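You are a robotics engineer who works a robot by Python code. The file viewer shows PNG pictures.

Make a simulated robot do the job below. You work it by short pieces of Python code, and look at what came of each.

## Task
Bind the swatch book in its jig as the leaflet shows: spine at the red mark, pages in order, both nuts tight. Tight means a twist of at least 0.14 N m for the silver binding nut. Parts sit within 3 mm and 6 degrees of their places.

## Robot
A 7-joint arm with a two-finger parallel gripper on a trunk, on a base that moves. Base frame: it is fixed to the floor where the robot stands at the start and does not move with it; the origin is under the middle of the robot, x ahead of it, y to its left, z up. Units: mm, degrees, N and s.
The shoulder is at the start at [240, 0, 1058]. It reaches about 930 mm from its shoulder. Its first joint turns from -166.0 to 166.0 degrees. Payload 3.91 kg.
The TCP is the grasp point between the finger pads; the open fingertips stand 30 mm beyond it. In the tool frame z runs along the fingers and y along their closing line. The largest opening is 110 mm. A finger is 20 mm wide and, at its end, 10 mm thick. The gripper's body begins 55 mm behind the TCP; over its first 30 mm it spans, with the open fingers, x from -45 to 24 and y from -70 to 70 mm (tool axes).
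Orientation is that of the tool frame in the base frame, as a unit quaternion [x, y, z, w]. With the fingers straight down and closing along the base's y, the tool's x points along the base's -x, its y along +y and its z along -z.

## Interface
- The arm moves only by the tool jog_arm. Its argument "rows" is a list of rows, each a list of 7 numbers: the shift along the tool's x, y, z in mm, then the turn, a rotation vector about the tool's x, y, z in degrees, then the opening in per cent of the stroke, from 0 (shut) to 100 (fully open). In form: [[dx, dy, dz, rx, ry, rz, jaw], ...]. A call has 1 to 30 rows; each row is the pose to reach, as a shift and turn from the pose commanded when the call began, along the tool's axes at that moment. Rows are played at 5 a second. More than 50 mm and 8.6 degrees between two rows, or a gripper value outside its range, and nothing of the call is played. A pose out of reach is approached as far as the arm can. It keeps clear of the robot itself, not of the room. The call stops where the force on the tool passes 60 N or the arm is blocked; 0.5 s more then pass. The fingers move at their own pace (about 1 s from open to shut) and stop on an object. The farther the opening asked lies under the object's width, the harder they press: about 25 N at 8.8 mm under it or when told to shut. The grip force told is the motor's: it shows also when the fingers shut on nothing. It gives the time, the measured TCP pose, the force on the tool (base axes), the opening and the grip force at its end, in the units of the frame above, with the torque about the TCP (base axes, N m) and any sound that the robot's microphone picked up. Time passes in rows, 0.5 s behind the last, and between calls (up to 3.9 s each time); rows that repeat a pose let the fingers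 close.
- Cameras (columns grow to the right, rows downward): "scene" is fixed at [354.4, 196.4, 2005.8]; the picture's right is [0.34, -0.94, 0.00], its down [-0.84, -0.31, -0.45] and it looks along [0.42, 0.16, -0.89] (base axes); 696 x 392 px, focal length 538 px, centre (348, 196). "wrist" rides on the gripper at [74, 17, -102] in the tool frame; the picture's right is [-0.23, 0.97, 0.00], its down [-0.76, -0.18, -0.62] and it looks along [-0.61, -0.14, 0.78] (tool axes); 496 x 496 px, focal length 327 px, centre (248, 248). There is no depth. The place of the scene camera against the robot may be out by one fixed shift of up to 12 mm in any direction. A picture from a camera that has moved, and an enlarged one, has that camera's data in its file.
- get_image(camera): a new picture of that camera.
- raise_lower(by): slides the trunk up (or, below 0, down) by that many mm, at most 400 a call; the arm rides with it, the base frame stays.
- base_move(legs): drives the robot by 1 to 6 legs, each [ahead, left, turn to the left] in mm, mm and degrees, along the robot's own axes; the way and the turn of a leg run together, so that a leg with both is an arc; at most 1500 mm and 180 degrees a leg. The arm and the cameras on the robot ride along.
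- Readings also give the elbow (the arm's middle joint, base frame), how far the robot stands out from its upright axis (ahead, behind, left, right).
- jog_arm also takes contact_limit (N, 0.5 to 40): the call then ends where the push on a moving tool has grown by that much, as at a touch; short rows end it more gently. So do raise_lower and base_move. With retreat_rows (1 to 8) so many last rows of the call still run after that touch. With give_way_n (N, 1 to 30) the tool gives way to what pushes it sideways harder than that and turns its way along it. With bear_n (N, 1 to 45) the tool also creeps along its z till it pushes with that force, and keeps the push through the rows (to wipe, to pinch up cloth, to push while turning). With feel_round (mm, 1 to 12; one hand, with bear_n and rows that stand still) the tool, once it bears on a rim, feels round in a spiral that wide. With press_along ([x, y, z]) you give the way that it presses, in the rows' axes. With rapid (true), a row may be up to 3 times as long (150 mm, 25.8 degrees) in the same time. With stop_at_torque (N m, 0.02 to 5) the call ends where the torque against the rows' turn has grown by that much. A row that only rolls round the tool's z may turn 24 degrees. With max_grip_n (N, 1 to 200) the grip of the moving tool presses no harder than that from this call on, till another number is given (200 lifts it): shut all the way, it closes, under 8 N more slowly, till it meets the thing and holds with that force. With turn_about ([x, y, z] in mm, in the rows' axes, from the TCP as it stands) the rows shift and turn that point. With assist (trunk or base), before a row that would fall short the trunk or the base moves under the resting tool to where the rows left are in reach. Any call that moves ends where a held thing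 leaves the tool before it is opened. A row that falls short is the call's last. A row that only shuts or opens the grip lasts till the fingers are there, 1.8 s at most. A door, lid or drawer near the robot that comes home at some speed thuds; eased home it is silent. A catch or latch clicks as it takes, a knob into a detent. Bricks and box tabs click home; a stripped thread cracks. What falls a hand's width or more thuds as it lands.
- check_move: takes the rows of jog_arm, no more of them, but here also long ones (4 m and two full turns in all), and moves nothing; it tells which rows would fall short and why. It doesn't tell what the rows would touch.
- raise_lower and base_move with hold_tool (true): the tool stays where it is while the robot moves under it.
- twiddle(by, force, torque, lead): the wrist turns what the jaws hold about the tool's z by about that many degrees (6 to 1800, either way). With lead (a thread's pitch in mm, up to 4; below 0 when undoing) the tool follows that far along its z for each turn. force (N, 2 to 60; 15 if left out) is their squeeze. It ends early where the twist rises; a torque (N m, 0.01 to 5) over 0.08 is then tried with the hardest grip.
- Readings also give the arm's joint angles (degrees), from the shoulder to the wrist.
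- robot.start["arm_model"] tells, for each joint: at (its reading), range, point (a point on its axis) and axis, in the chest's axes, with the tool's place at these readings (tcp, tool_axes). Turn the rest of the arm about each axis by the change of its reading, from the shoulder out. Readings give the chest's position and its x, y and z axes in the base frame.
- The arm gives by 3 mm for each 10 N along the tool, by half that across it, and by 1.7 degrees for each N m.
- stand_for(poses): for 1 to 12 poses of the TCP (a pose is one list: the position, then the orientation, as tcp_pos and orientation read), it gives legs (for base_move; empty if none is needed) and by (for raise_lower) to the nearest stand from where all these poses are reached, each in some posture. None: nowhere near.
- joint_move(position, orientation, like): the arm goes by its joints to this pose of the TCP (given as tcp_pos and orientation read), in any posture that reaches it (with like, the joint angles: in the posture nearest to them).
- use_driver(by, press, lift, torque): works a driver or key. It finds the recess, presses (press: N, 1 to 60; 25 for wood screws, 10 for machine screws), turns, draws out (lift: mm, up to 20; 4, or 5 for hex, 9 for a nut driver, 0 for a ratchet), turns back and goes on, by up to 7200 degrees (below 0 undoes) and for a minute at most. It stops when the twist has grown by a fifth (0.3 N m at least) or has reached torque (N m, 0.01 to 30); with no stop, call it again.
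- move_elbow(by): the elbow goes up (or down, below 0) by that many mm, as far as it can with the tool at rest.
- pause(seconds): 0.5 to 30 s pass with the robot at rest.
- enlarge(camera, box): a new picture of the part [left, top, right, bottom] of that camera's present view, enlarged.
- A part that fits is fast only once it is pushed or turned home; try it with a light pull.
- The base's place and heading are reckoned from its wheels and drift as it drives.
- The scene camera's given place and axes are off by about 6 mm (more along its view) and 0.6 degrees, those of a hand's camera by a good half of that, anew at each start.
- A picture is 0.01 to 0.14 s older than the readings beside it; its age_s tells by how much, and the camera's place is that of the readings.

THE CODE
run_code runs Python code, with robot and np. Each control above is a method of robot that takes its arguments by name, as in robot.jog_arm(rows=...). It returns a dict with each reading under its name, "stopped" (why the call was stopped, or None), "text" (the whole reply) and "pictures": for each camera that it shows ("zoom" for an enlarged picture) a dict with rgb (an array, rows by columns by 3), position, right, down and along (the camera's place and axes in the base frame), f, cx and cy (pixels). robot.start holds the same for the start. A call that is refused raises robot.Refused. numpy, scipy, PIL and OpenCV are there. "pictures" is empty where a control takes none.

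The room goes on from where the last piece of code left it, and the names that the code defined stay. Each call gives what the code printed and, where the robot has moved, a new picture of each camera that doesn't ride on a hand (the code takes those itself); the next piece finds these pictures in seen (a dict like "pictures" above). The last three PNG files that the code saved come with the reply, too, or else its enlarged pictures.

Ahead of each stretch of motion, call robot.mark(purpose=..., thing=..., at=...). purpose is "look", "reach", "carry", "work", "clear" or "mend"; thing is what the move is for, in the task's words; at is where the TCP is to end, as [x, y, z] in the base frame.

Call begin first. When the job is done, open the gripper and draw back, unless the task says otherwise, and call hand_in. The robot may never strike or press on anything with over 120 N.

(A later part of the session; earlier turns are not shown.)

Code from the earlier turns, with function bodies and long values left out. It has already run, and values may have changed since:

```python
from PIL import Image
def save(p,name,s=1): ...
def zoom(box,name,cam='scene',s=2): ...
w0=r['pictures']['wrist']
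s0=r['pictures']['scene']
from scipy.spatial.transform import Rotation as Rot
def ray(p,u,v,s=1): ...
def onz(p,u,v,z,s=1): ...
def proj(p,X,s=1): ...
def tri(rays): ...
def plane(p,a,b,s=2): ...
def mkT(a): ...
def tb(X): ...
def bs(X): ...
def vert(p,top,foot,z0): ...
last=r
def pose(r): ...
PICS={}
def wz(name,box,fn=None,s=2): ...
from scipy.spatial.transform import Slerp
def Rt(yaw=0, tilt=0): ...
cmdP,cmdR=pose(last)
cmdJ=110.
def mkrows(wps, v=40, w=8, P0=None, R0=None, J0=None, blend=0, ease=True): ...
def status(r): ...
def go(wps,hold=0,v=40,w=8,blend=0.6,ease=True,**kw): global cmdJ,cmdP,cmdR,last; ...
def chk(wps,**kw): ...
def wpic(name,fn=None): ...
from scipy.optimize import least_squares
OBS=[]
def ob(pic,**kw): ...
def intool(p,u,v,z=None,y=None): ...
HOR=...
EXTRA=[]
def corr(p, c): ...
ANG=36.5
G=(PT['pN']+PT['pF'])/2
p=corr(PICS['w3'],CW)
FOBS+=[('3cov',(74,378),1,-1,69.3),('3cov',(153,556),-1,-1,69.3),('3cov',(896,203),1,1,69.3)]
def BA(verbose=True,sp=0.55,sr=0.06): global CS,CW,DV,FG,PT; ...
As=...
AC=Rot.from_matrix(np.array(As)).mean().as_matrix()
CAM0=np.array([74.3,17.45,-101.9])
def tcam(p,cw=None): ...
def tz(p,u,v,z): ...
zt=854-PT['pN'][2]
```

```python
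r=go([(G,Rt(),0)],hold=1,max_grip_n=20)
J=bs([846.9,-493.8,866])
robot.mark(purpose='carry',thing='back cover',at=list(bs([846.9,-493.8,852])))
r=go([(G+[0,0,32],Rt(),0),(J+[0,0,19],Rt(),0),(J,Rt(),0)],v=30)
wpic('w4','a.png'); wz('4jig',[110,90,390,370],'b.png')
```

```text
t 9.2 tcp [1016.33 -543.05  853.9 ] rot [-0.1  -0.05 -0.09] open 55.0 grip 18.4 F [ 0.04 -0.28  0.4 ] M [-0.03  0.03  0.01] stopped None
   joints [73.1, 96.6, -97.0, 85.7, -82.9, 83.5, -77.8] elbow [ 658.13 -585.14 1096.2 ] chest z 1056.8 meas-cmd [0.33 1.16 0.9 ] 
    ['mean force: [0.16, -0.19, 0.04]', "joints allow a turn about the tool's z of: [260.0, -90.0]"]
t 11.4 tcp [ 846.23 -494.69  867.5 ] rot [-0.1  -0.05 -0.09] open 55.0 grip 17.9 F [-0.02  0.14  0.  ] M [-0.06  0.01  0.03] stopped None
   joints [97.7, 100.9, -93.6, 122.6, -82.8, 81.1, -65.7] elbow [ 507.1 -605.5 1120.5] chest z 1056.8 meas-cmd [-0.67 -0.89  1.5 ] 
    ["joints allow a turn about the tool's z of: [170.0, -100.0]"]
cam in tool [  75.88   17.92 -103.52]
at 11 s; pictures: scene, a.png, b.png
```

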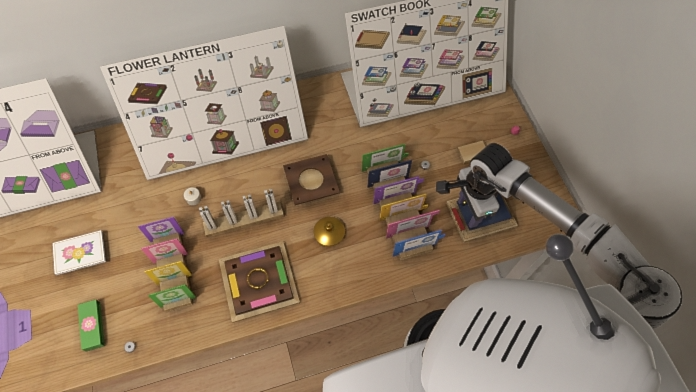

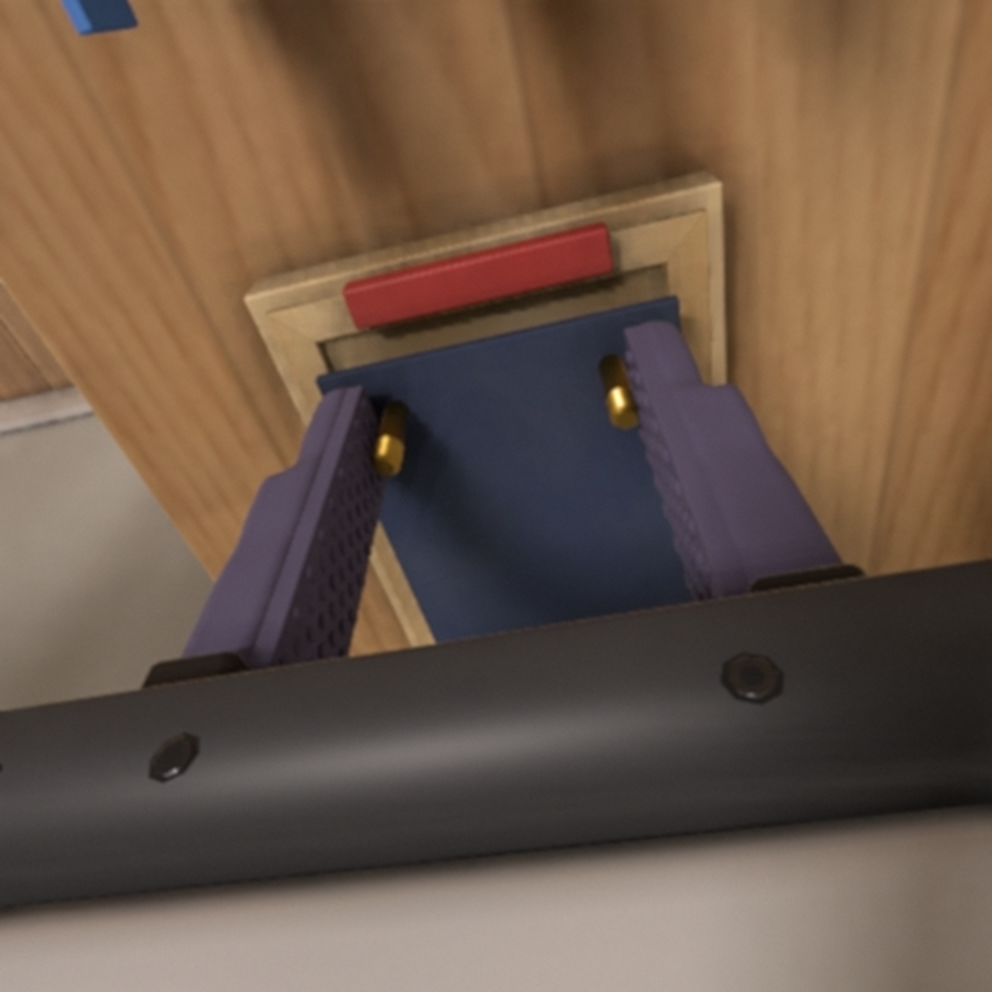

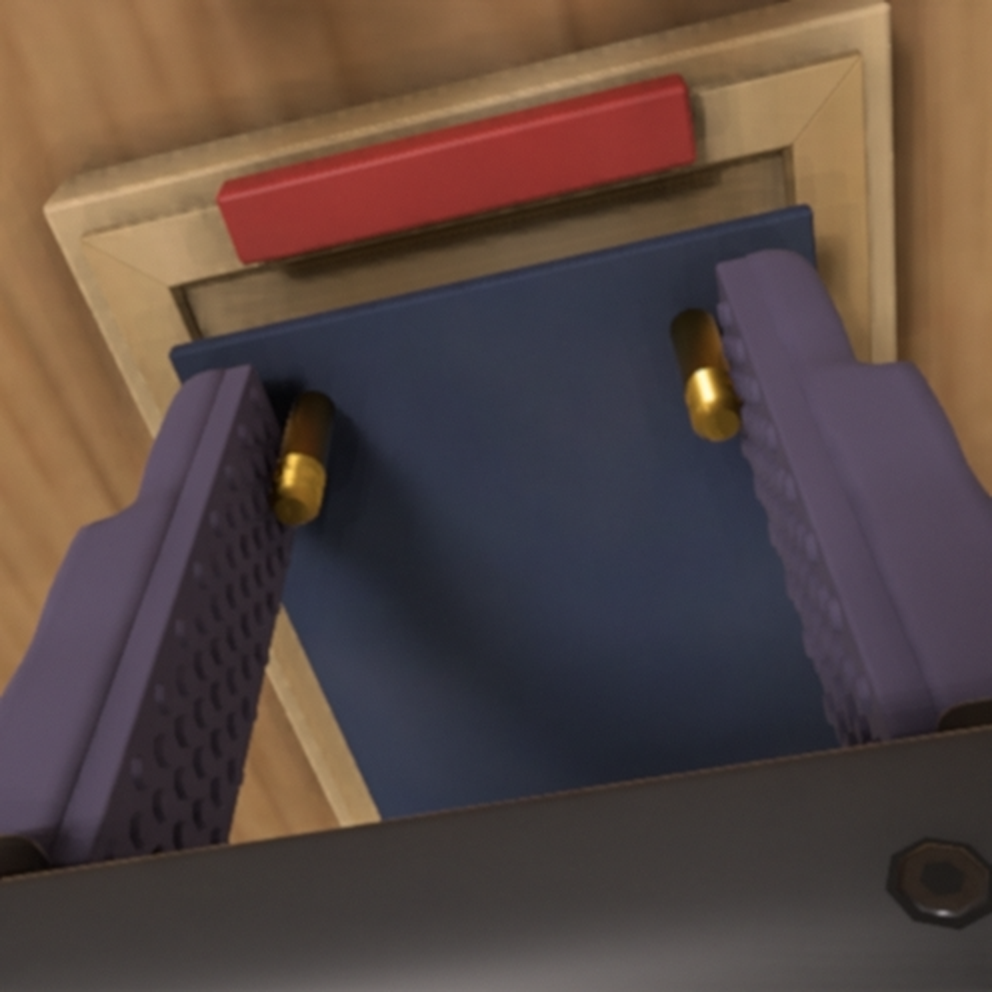

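```python
ob('4jig',jNL=(169,287),jFL=(793,145),oNL=(44,208),oFL=(890,8))
BA()
p=PICS['4jig']
def pair(p,a,b,L):
    f=lambda z: np.linalg.norm(tz(p,*a,z)-tz(p,*b,z))-L
    from scipy.optimize import brentq
    z=brentq(f,-50,300); A,B=tz(p,*a,z),tz(p,*b,z); return (A+B)/2,np.degrees(np.arctan2(-(B-A)[0],(B-A)[1]))
print('cover',pair(p,(168,358),(812,212),np.linalg.norm(PT['cNL']-PT['cFL'])))
print('pocket',pair(p,(169,287),(793,145),np.linalg.norm(PT['jNL']-PT['jFL'])),np.linalg.norm(PT['jNL']-PT['jFL']))
zr=zoom([435,118,530,178],'a.png'); PICS['sr']=zr
```

```text
fres 2R [ 0.59 -1.57]
cost 21.83545756872875 CW [-1.22 -0.7   6.33  0.1   0.08 -0.07] [0.42 0.49 0.98 0.15 0.15 0.09] 
CS [-0.2   5.1  14.19  0.65  0.6   0.42] FG [10.06  1.13 29.91]
[[ 0.05  0.36 -0.25 -0.02  0.01 -0.02]
 [ 0.05  0.08  0.08 -0.   -0.    0.01]
 [-0.05  0.5   0.49 -0.02 -0.    0.01]
 [-0.13 -0.8  -0.22  0.04 -0.    0.  ]]
cFL [1057.35 -531.44  818.94] [0.57 0.51 1.16]
cFR [1057.71 -640.49  819.  ] [0.78 0.7  1.15]
cNL [ 976.21 -531.57  818.98] [0.43 0.51 1.12]
cNR [ 976.4  -640.42  819.01] [0.6  0.72 1.14]
jFL [ 888.87 -480.12  817.64] [0.6  0.49 1.54]
jFR [ 888.79 -591.49  817.67] [0.82 0.77 1.55]
jNL [ 804.47 -479.97  817.73] [0.57 0.71 1.52]
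jNR [ 805.16 -591.48  817.64] [0.65 0.96 1.54]
nut1 [1016.69 -454.6   812.81] [1.55 0.76 2.74]
oFL [ 902.14 -467.08  814.57] [0.6  0.47 1.52]
oFR [ 902.61 -605.28  814.57] [0.87 0.79 1.52]
oNL [ 791.2  -466.73  814.53] [0.62 0.69 1.5 ]
oNR [ 792.07 -605.07  814.58] [0.65 1.03 1.52]
pF [1041.63 -543.39  841.22] [0.56 0.51 1.1 ]
pN [ 991.7  -543.47  841.35] [0.45 0.52 1.08]
piTR [ 853.66 -401.97  888.11] [0.56 0.51 1.48]
piTab [ 853.56 -415.92  888.08] [0.56 0.49 1.48]
puBL [ 949.35 -293.2   807.94] [0.72 0.95 1.83]
puH [ 948.6  -304.75  873.65] [0.68 0.94 1.69]
puTL [ 949.49 -292.85  888.06] [0.66 0.95 1.48]
puTR [ 949.09 -401.91  888.1 ] [0.68 0.62 1.49]
yeBL [ 901.74 -292.55  808.03] [0.71 0.86 1.83]
yeH [ 900.99 -304.65  872.84] [0.65 0.83 1.64]
yeTL [ 901.41 -293.07  888.11] [0.66 0.85 1.48]
cover (array([11.06,  0.04, 35.39]), np.float64(-0.643675178142158))
pocket (array([13.76, -0.49, 50.86]), np.float64(-0.17412338882679437)) 84.40226802509368
at 11 s; pictures: a.png
```

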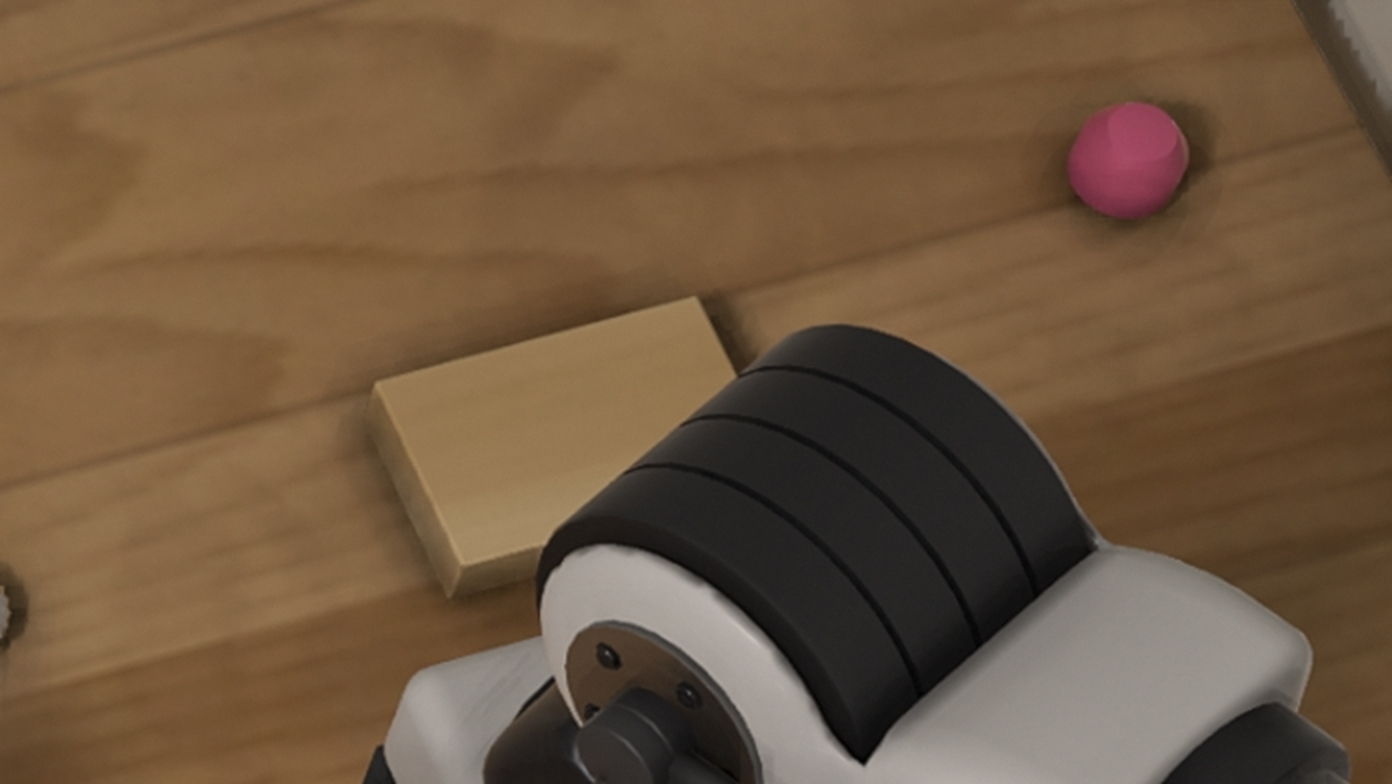

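```python
J2=cmdP+bs([-0.5,1.7,-10.5])
r=go([(J2,Rt(-0.45),0)],v=6)
wpic('w5'); wz('5jig',[120,100,380,360],'b.png')
```

```text
t 12.5 tcp [ 846.01 -491.79  856.3 ] rot [ 0.   0.  -0.5] open 55.0 grip 18.4 F [-0.74  0.68 -0.9 ] M [-0.03 -0.   -0.01] stopped None
   joints [97.4, 100.2, -94.9, 122.7, -84.0, 80.3, -64.8] elbow [ 506.   -606.31 1119.8 ] chest z 1056.8 meas-cmd [-0.39  0.31  0.8 ] 
    ["joints allow a turn about the tool's z of: [200.0, -100.0]"]
cam in tool [  74.3    19.37 -101.4 ]
at 13 s; pictures: scene, b.png
```

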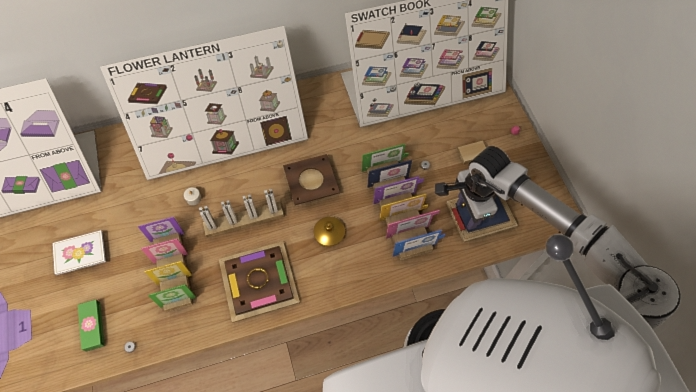

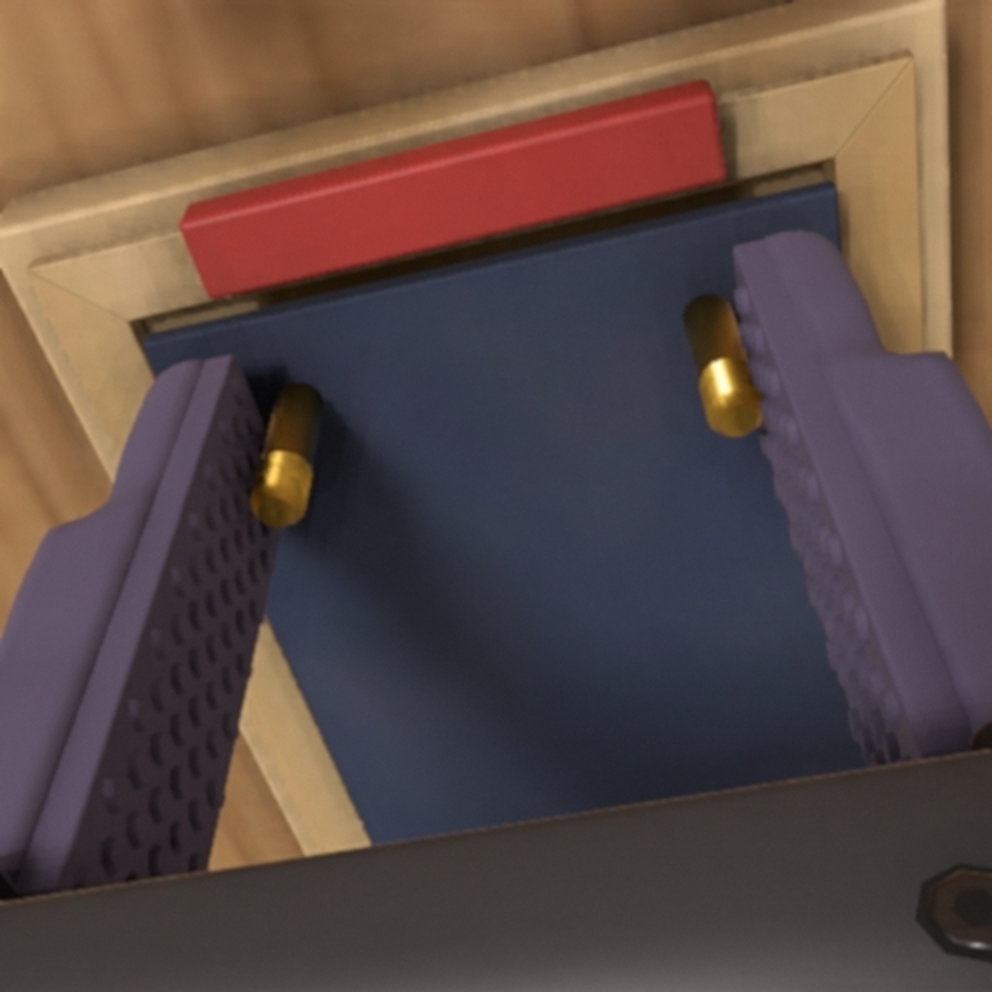

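```python
p=PICS['5jig']
print('cover',pair(p,(143,347),(836,189),81.14))
print('pocket',pair(p,(129,321),(836,160),83.9))
r=go([(cmdP+[0,0,-7],cmdR,0)],v=1.5,ease=False,contact_limit=3)
wpic('w6'); wz('6jig',[120,100,380,360],'b.png')
```

```text
cover (array([11.09,  0.04, 35.49]), np.float64(-0.7138083750281771))
pocket (array([12.87, -0.44, 39.26]), np.float64(-0.49592545321507486))
time: 14.2
tcp_pos: [973.0, 108.1, 850.9]
orientation: [0.454, 0.891, 0.001, 0.002]
force: [0.2, -0.4, -0.1]
wrist_torque: [-0.01, -0.03, -0.01]
opening: 55.0
finger_force: 18.6
joint angles: [97.4, 99.9, -95.6, 122.8, -84.7, 80.0, -64.7]
elbow: [772.1, -186.2, 1115.1]
joints allow a turn about the tool's z of: [230.0, -100.0]
trunk travel left (down, up): [-572.0, 110.0]
robot x, y, heading: [374.0, -37.2, 36.6]
stands out: [623.0, 340.0, 340.0, 425.0]
chest position: [485.6, 45.2, 1056.8]
chest axes: [[0.8001, 0.5999, 0.0], [-0.5999, 0.8001, 0.0], [0.0, 0.0, 1.0]]
stopped in row 5: the force on the tool changed by as much as was asked; the commanded pose now lies on the row's line, as far along as the tool got
t 14.2 tcp [ 846.45 -491.87  850.9 ] rot [-0.15 -0.21 -0.5 ] open 55.0 grip 18.6 F [-0.08 -0.44 -0.1 ] M [-0.03 -0.02 -0.01] stopped stopped in row 5: the force on the tool changed by as much as was asked; the commanded pose now lies on the row's line, as far along as the tool got
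   joints [97.4, 99.9, -95.6, 122.8, -84.7, 80.0, -64.7] elbow [ 509.9  -608.94 1115.1 ] chest z 1056.8 meas-cmd [0. 0. 0.] 
    ["joints allow a turn about the tool's z of: [230.0, -100.0]", "stopped in row 5: the force on the tool changed by as much as was asked; the commanded pose now lies on the row's line, as far along as the tool got"]
cam in tool [  75.39   18.38 -103.64]
at 14 s; pictures: scene, b.png
```

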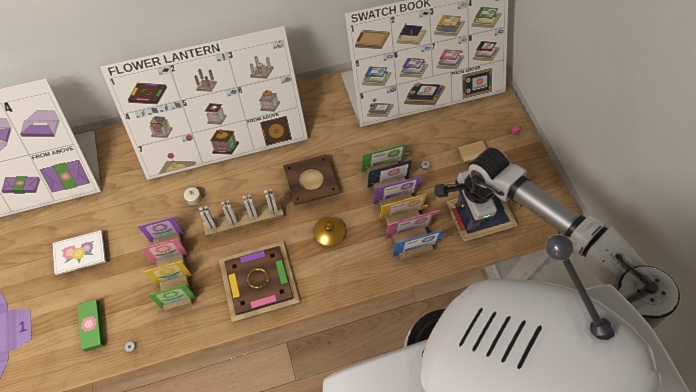

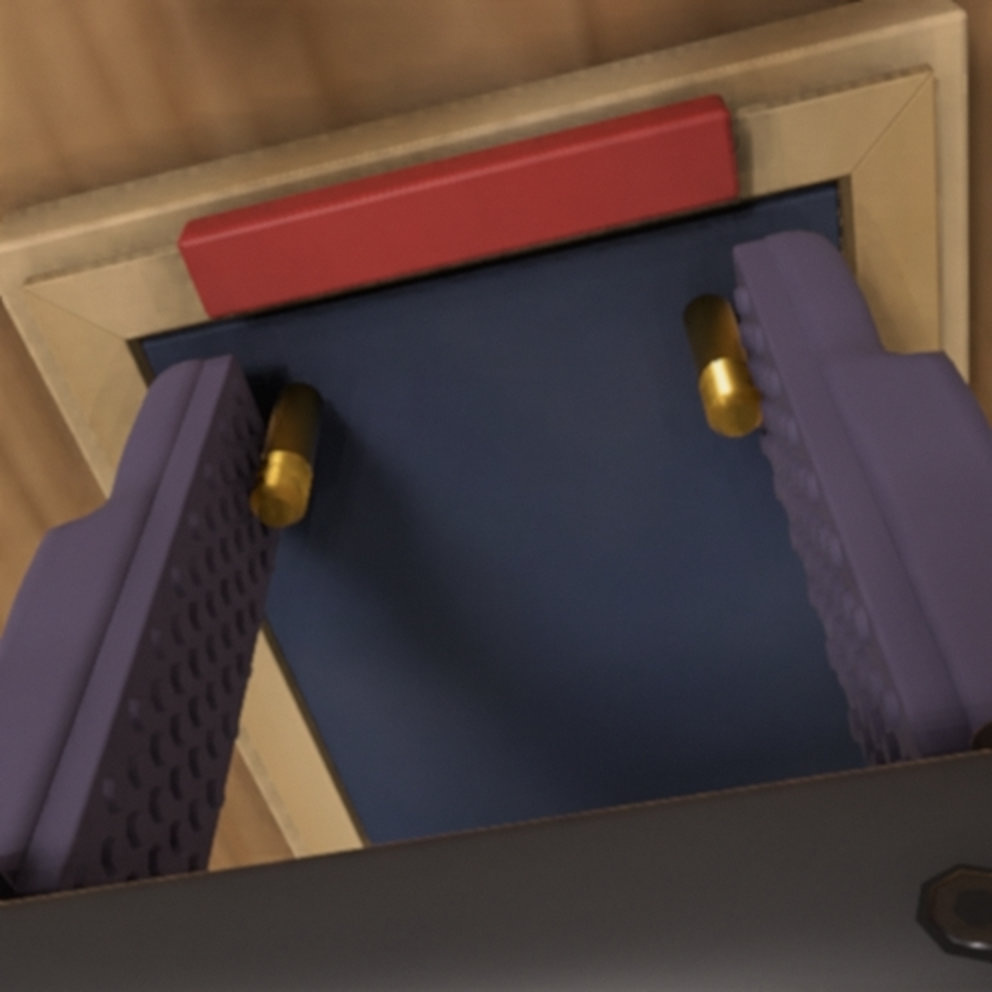

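```python
cmdP=J2.copy(); cmdP[2]=850.4; cmdR=Rt(-0.45)
def go(wps,hold=0,v=40,w=8,blend=0.6,ease=True,**kw):
    global cmdP,cmdR,cmdJ,last
    rows=mkrows(wps,v,w,blend=blend,ease=ease); rows+= [rows[-1]]*hold
    return play(rows,**kw)
def play(rows,**kw):
    global cmdP,cmdR,cmdJ,last
    r=robot.jog_arm(rows=rows,**kw); last=r
    Ps=[cmdP]+[cmdP+cmdR@np.array(x[:3]) for x in rows]; Rs=[cmdR]+[cmdR@Rot.from_rotvec(np.radians(x[3:6])).as_matrix() for x in rows]
    if r['stopped']:
        M=np.array(r['tcp_pos']); best=None
        for i in range(len(rows)):
            d=Ps[i+1]-Ps[i]
            if d@d<1e-9: continue
            s=np.clip((M-Ps[i])@d/(d@d),0,1); Q=Ps[i]+s*d; e=np.linalg.norm(M-Q)
            if best is None or e<best[0]: best=(e,Q,Slerp([0,1],Rot.from_matrix(np.array([Rs[i],Rs[i+1]])))([s])[0].as_matrix(),i)
        if best and 'on the row' in r['stopped']: cmdP,cmdR=best[1],best[2]; cmdJ=rows[best[3]][6]*1.1
        else: cmdP,cmdR=pose(r); cmdJ=rows[-1][6]*1.1; print('RESYNC',r['text'])
    else:
        cmdP,cmdR,cmdJ=Ps[-1],Rs[-1],rows[-1][6]*1.1
    status(r)
    ex=[l for l in r['text'].split('\n') if l.split(':')[0] not in robot.start and not l.startswith('joints allow') and not l.startswith('stopped in')]
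    if ex: print('   ',ex)
    return r
zf=zoom([270,180,450,310],'a.png'); q=corr(zf,CS); ZT=806.5
im=Image.open('a.png'); from PIL import ImageDraw
d=ImageDraw.Draw(im)
def poly(q,pts,col='red',s=2):
    uv=proj(q,np.array([bs(x) for x in pts]),s); d.line([tuple(x) for x in uv]+[tuple(uv[0])],fill=col,width=2)
poly(q,[(750,-150,ZT),(831,-150,ZT),(831,-273,ZT),(750,-273,ZT)])
im.save('a.png')
q0=corr(s0,CS)
for n,uv,h in [('edge',(700,615),0),('corner',(1186,463),0),('nut2',(259,693),10),('gold',(659,466),5),('lantern jig',(598,604),8),('lantern jig',(570,484),8)]: print(n,tb(onz(q0,*uv,ZT+h,2)))
qr=corr(zr,CS); print('riser',[tb(onz(qr,*uv,816.5,2)) for uv in [(375,383),(696,296),(463,565)]],[tb(x) for x in vert(qr,(463,565),(452,598),ZT)])
a=88.5; Ub=750
chk([(bs([847,-492,900]),Rt(),60),(bs([903,-347.5,940]),Rt(),24),(bs([903,-347.5,896]),Rt(),24),(bs([903,-347.5,990]),Rt(),0),(bs([Ub+a*.574,-205,ZT+a*.819]),Rt(0,35),0),(bs([Ub+40,-205,ZT+30]),Rt(0,0),90),(bs([Ub+40,-205,ZT+130]),Rt(0,0),90),(bs([847,-535,ZT+130]),Rt(0,0),90)])
```

```text
edge [ 719.82 -161.97  806.5 ]
corner [ 727.7  -775.47  806.5 ]
nut2 [773.17 315.63 816.5 ]
gold [ 905.3  -167.85  811.5 ]
lantern jig [762.71 -55.97 814.5 ]
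lantern jig [912.23 -60.87 814.5 ]
riser [array([1038.3 , -551.34,  816.5 ]), array([1038.86, -620.44,  816.5 ]), array([ 994.37, -551.75,  816.5 ])] [array([ 993.03, -551.  ,  806.5 ]), array([ 993.22, -550.77,  818.79])]
every row is in reach
at 14 s; pictures: scene, a.png
```

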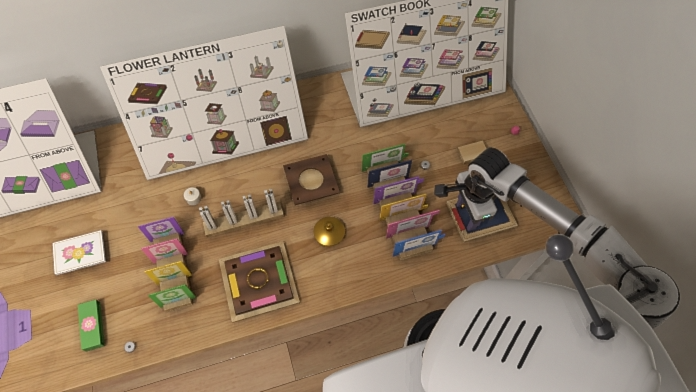

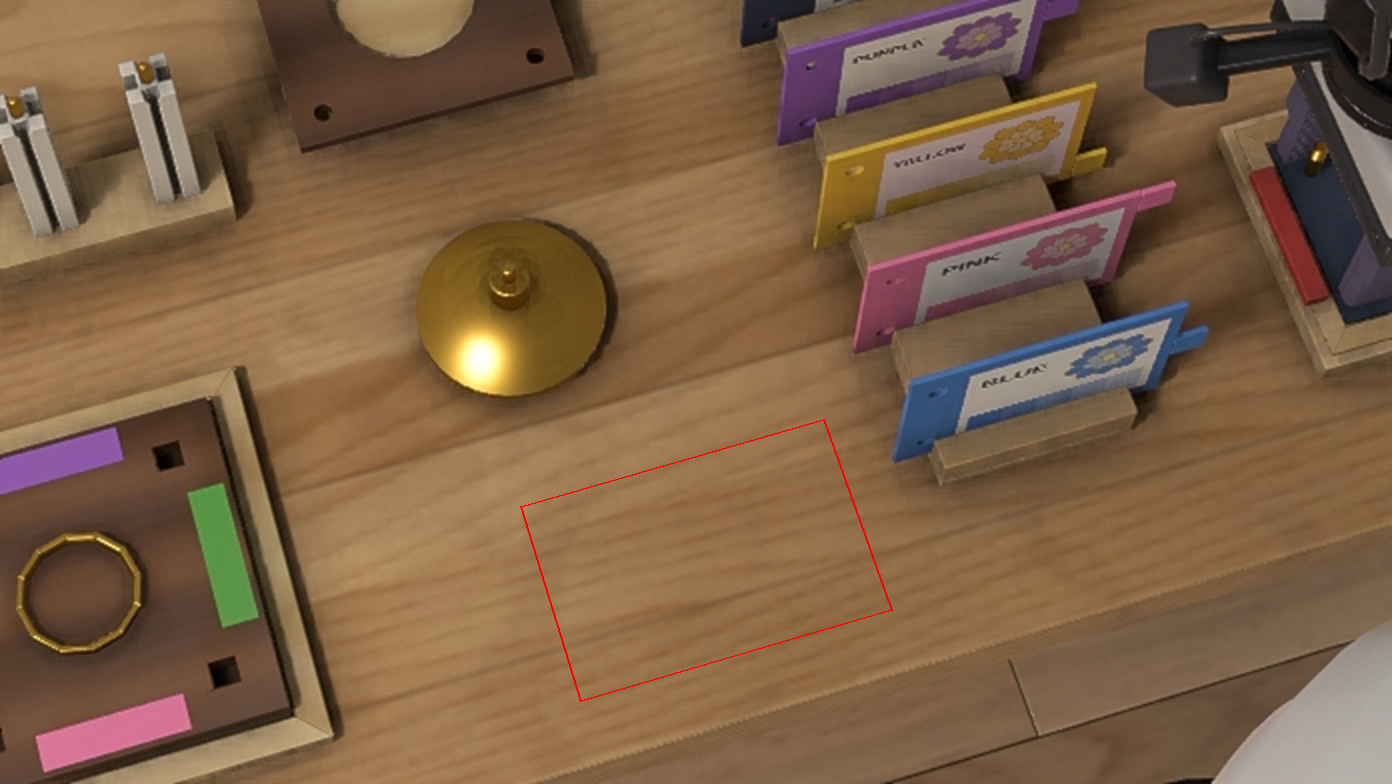

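```python
robot.mark(purpose='clear',thing='back cover',at=list(cmdP+[0,0,40]))
r=go([(cmdP,cmdR,68)],hold=0)
robot.mark(purpose='reach',thing='yellow page',at=list(bs([902.7,-347.5,896])))
r=go([(cmdP+[0,0,45],cmdR,68),(bs([865,-450,945]),Rt(),50),(bs([902.7,-347.5,945]),Rt(),26),(bs([902.7,-347.5,932]),Rt(),26)])
wpic('w7','a.png')
zj2=zoom([435,178,530,248],'b.png'); PICS['sj2']=zj2
```

```text
t 14.9 tcp [ 846.45 -491.87  850.9 ] rot [-0.05 -0.15 -0.5 ] open 68.1 grip 0.1 F [-0.2  0.4 -0.3] M [ 0.02 -0.    0.  ] stopped None
   joints [97.4, 99.9, -95.6, 122.8, -84.7, 80.0, -64.7] elbow [ 509.38 -609.3  1114.1 ] chest z 1056.8 meas-cmd [0.05 0.23 0.5 ] 
    ['mean force: [0.16, -0.28, -0.04]']
t 16.7 tcp [ 902.56 -346.78  931.3 ] rot [-0.36  0.2   0.01] open 27.7 grip 0.0 F [-0.09 -0.8   0.1 ] M [-0.   -0.02  0.  ] stopped None
   joints [77.6, 108.5, -86.7, 123.3, -72.8, 82.8, -44.5] elbow [ 627.95 -578.36 1172.4 ] chest z 1056.8 meas-cmd [-0.14  0.72 -0.7 ] 
cam in tool [  74.99   17.3  -102.93]
at 17 s; pictures: scene, a.png, b.png
```

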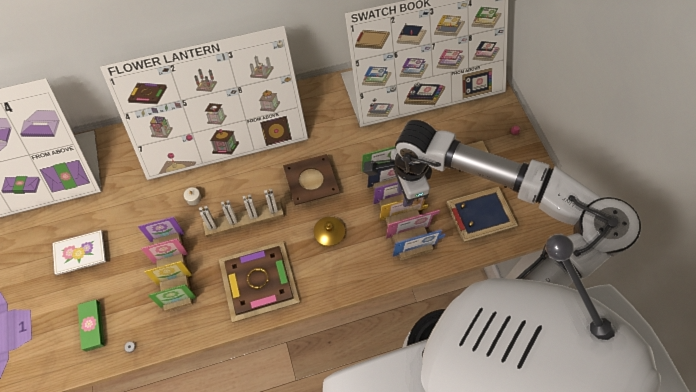

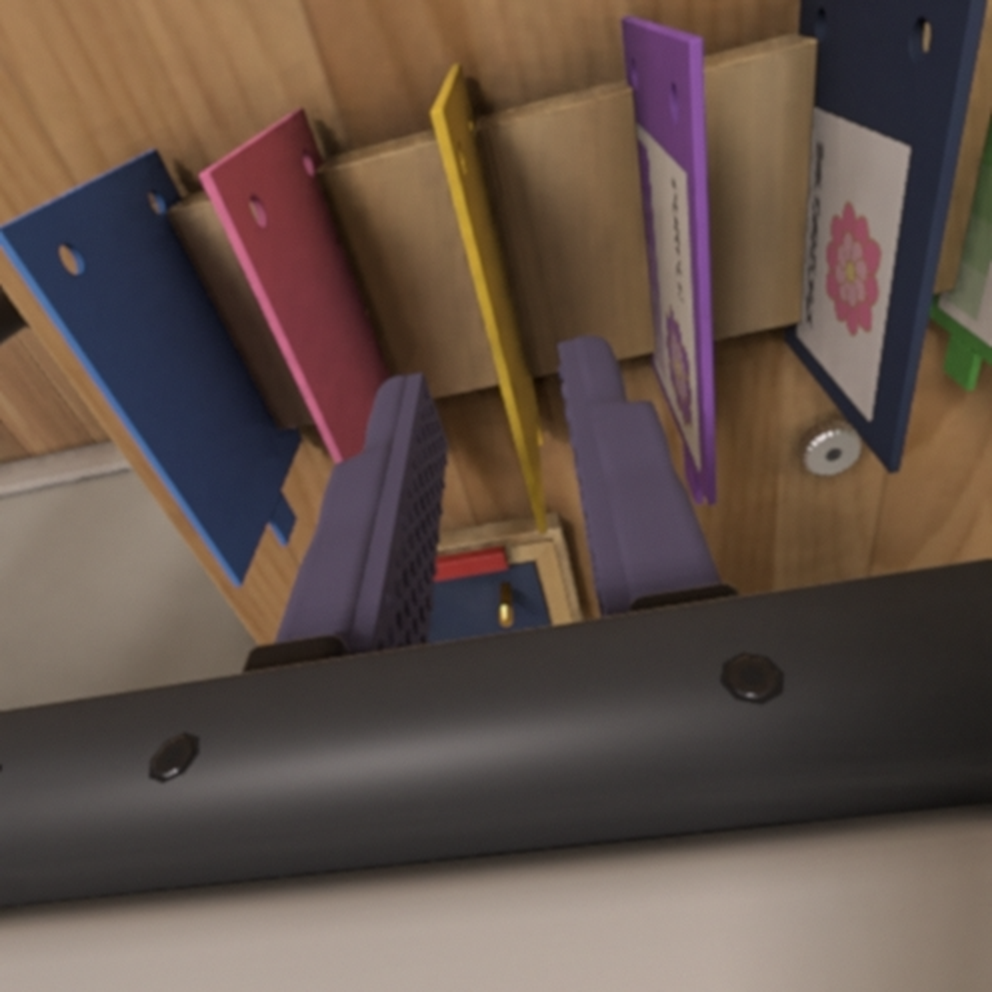

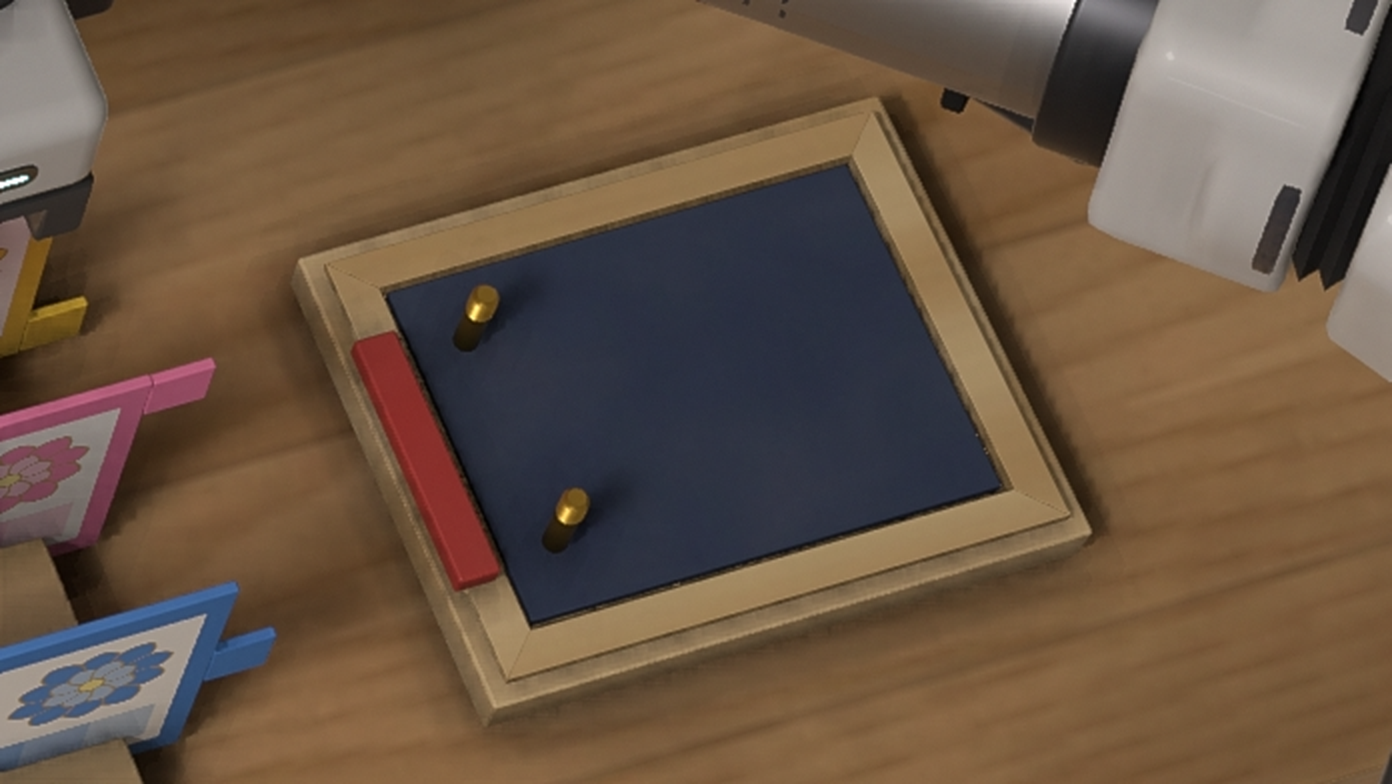

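```python
wz('7a',[200,0,400,200],'a.png'); wz('7b',[230,170,450,390],'b.png'); wz('7c',[0,40,260,300],'c.png')
```

```text
at 17 s; pictures: a.png, b.png, c.png
```

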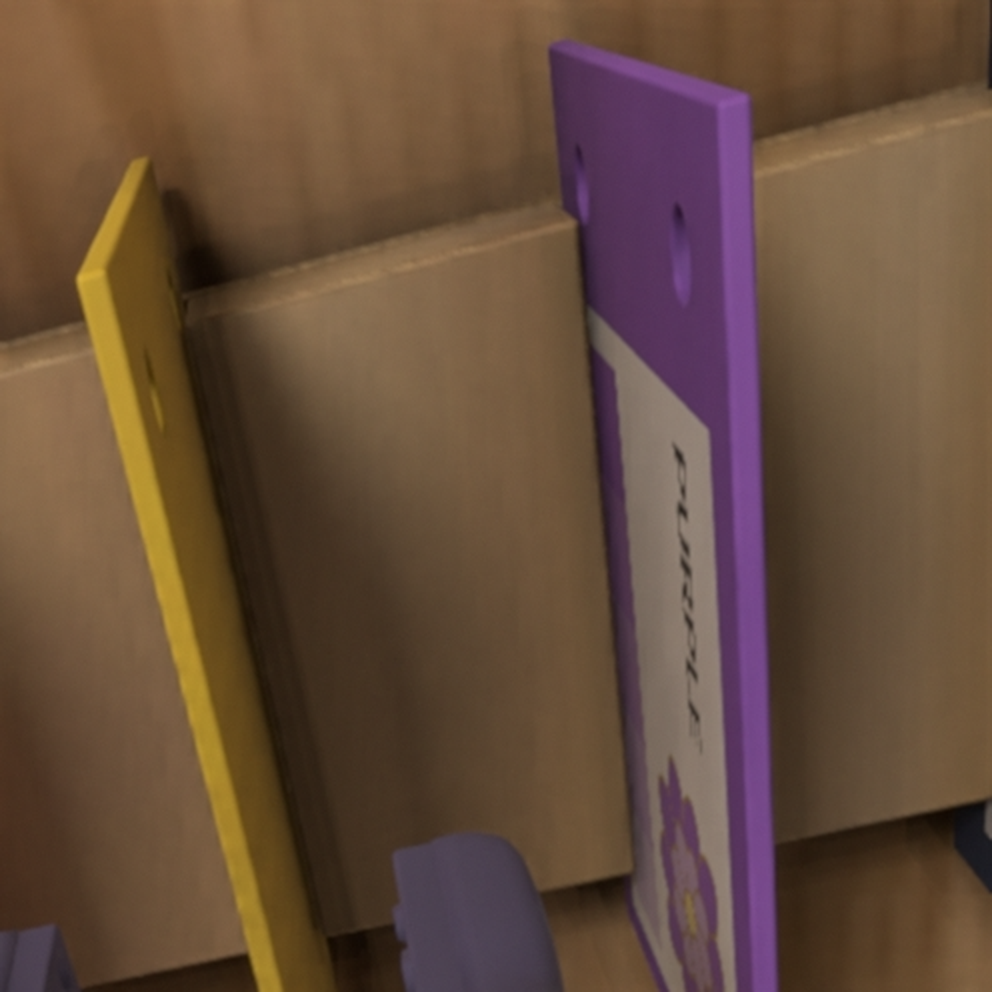

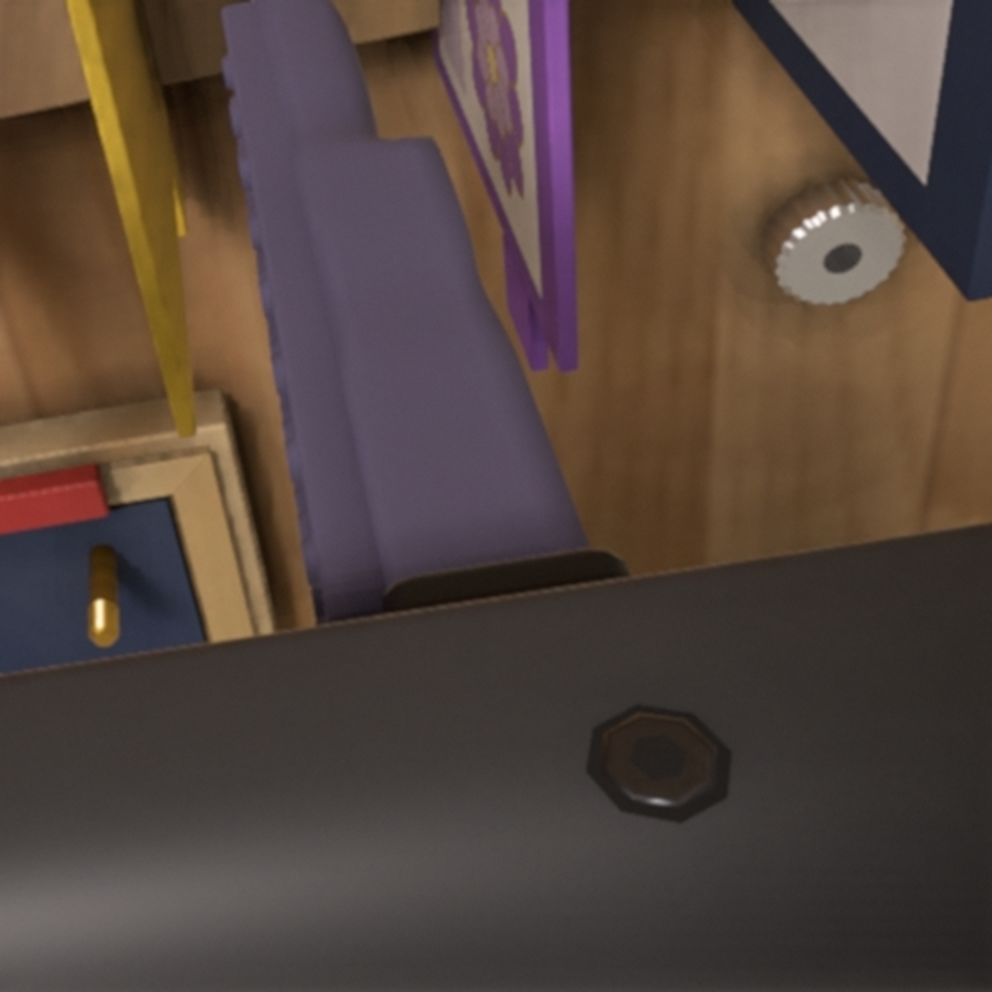

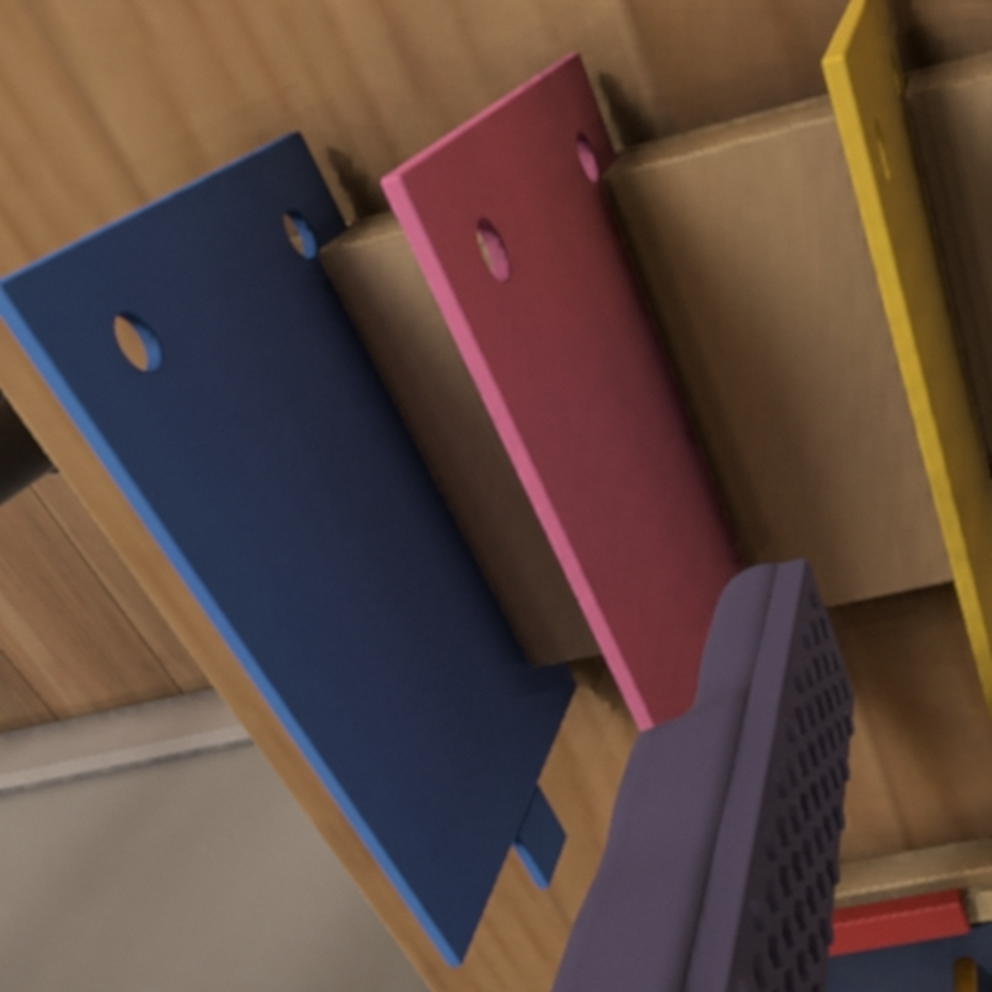

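```python
ob('7a',yeTL=(77,276),yeBL=(133,159),puTL=(718,103),puBL=(549,47),puH=(681,253))
ob('7b',puTR=(560,372),nut1=(843,258),jFL=(171,497),oFL=(224,424),yeTR=(180,436),qF=(103,636))
ob('1rack',yeTR=(196,523)); ob('sj2',qF=(486,295),qN=(576,498))
HOR[4].append('yeTR')
BA()
p=corr(PICS['7a'],CW+DV[tuple(np.round(PICS['7a']['position'],1))]); zt=PT['yeTL'][2]
print('thick',[tb(onz(p,*uv,zt,2)) for uv in [(77,276),(105,271),(718,103),(751,97)]])
for n,pc,a,b in [('green','s2',(219,223),(699,103)),('cover','s2',(290,407),(776,284)),('purple','s2',(360,601),(855,471)),('pink','s3',(401,331),(907,190)),('blue','s3',(478,543),(995,399))]:
    p=corr(PICS[pc],CS);print(n,tb(onz(p,*a,zt,2)),tb(onz(p,*b,zt,2)))
p=corr(PICS['7c'],CW+DV[tuple(np.round(PICS['7a']['position'],1))])
print('pink',[tb(onz(p,*uv,zt,2)) for uv in [(381,180),(400,177)]],'blue',[tb(onz(p,*uv,zt,2)) for uv in [(3,286),(462,965),(449,967)]])
```

```text
res yeBL 1rack [-3.05 -1.26]
fres 2R [ 0.58 -1.62]
cost 26.318074225635037 CW [-1.19 -0.53  6.42  0.18  0.07 -0.06] [0.31 0.43 0.92 0.11 0.11 0.08] 
CS [-3.12  3.18  9.53  0.55  0.67  0.41] FG [10.05  1.11 29.91]
[[ 0.04  0.43  0.18 -0.01  0.    0.01]
 [ 0.12  0.42 -0.42 -0.02  0.01 -0.02]
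 [-0.08 -0.22  0.17  0.01 -0.    0.01]
 [ 0.01  0.33  0.5  -0.01 -0.    0.01]
 [-0.05 -0.81 -0.31  0.04  0.    0.  ]]
cFL [1057.53 -531.53  818.37] [0.54 0.48 1.09]
cFR [1057.87 -640.89  818.42] [0.73 0.66 1.09]
cNL [ 976.16 -531.65  818.43] [0.41 0.48 1.05]
cNR [ 976.35 -640.8   818.44] [0.58 0.67 1.08]
jFL [ 888.91 -480.24  816.55] [0.5  0.47 1.24]
jFR [ 888.75 -592.07  816.57] [0.72 0.69 1.26]
jNL [ 804.08 -480.04  816.63] [0.51 0.67 1.24]
jNR [ 804.8  -592.1   816.54] [0.61 0.84 1.25]
nut1 [1017.29 -454.65  811.14] [0.78 0.51 1.44]
oFL [ 902.32 -467.15  813.08] [0.49 0.45 1.22]
oFR [ 902.72 -606.09  813.11] [0.75 0.7  1.23]
oNL [ 790.67 -466.82  813.11] [0.54 0.65 1.21]
oNR [ 791.65 -605.94  813.13] [0.62 0.88 1.23]
pF [1041.74 -543.5   840.79] [0.53 0.48 1.05]
pN [ 991.7  -543.56  840.93] [0.43 0.49 1.03]
piTR [ 853.71 -401.74  887.03] [0.47 0.46 1.04]
piTab [ 853.61 -415.76  887.  ] [0.47 0.46 1.04]
puBL [ 949.64 -292.49  806.56] [0.52 0.63 1.35]
puH [ 949.55 -303.77  871.76] [0.51 0.58 1.21]
puTL [ 949.74 -292.12  887.  ] [0.49 0.6  1.04]
puTR [ 949.72 -401.76  887.03] [0.49 0.46 1.03]
qF [ 871.86 -493.38  838.31] [0.63 0.66 1.36]
yeBL [ 901.97 -291.98  806.65] [0.52 0.57 1.34]
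yeH [ 901.27 -303.92  871.63] [0.54 0.65 1.31]
yeTL [ 901.76 -292.1   886.99] [0.5  0.55 1.03]
yeTR [ 901.82 -401.45  887.05] [0.45 0.46 1.03]
thick [array([ 901.75, -292.05,  886.99]), array([ 903.92, -292.21,  886.99]), array([ 949.68, -292.1 ,  886.99]), array([ 952.  , -292.28,  886.99])]
green [1046.87 -291.9   886.99] [1045.89 -401.47  886.99]
cover [ 998.95 -292.39  886.99] [ 997.77 -401.68  886.99]
purple [ 950.36 -291.92  886.99] [ 949.68 -401.78  886.99]
pink [ 854.19 -292.53  886.99] [ 854.09 -401.74  886.99]
blue [ 806.22 -292.14  886.99] [ 805.5  -401.78  886.99]
pink [array([ 853.86, -292.1 ,  886.99]), array([ 855.93, -292.29,  886.99])] blue [array([ 808.23, -292.42,  886.99]), array([ 807.63, -402.13,  886.99]), array([ 805.35, -402.08,  886.99])]
at 17 s; pictures: none, as the robot has not moved
```

```python
SLOT={'blue':806.9,'pink':854.9,'yellow':902.9,'purple':950.9,'cover':998.8,'green':1046.9}; VR=-346.9; ZP=895.
UB=756.; VL=-205.; TILT=35.; A_=80.8-22+30; ZT=802.
def lean(h): return bs([UB+A_*np.sin(np.radians(TILT)),VL,ZT+0.7+h+A_*np.cos(np.radians(TILT))])
u=SLOT['yellow']
r=go([(bs([u,VR,ZP]),Rt(),20)],v=25)
r=go([(cmdP,cmdR,0)],max_grip_n=20)
robot.mark(purpose='carry',thing='yellow page',at=list(lean(0)))
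r=go([(bs([u,VR,ZP+100]),Rt(),0),(bs([UB+70,VL-5,ZP+88]),Rt(0,22),0),(lean(12),Rt(0,TILT),0)])
wpic('w8','a.png'); zf=zoom([270,180,450,310],'b.png')
```

```text
t 17.8 tcp [ 902.38 -346.52  897.1 ] rot [-0.41  0.05  0.01] open 19.8 grip 0.1 F [-0.32 -0.76  0.5 ] M [0.   0.   0.01] stopped None
   joints [76.8, 106.2, -91.3, 124.3, -77.4, 80.0, -43.4] elbow [ 633.84 -580.48 1158.2 ] chest z 1056.8 meas-cmd [-0.52  0.38  2.1 ] 
t 19.1 tcp [ 902.32 -346.6   897.2 ] rot [0.   0.   0.01] open 1.8 grip 25.2 F [-0.82  0.73  0.3 ] M [-0.01  0.02  0.03] stopped None
   joints [76.9, 106.1, -91.3, 124.3, -77.3, 79.9, -43.6] elbow [ 631.78 -580.07 1157.4 ] chest z 1056.8 meas-cmd [-0.58  0.3   2.2 ] 
    ['mean force: [-0.18, 0.0, 0.11]']
t 21.6 tcp [ 807.56 -204.33  888.2 ] rot [ 0.04 35.07  0.05] open 1.4 grip 24.8 F [-0.64 -0.02 -0.3 ] M [-0.02 -0.02  0.01] stopped None
   joints [53.9, 103.0, -97.3, 122.3, -50.7, 92.0, -26.2] elbow [ 754.91 -517.06 1130.8 ] chest z 1056.0 meas-cmd [0.62 0.67 0.76] 
cam in tool [ 75.48  16.   -99.12]
at 22 s; pictures: scene, a.png, b.png
```

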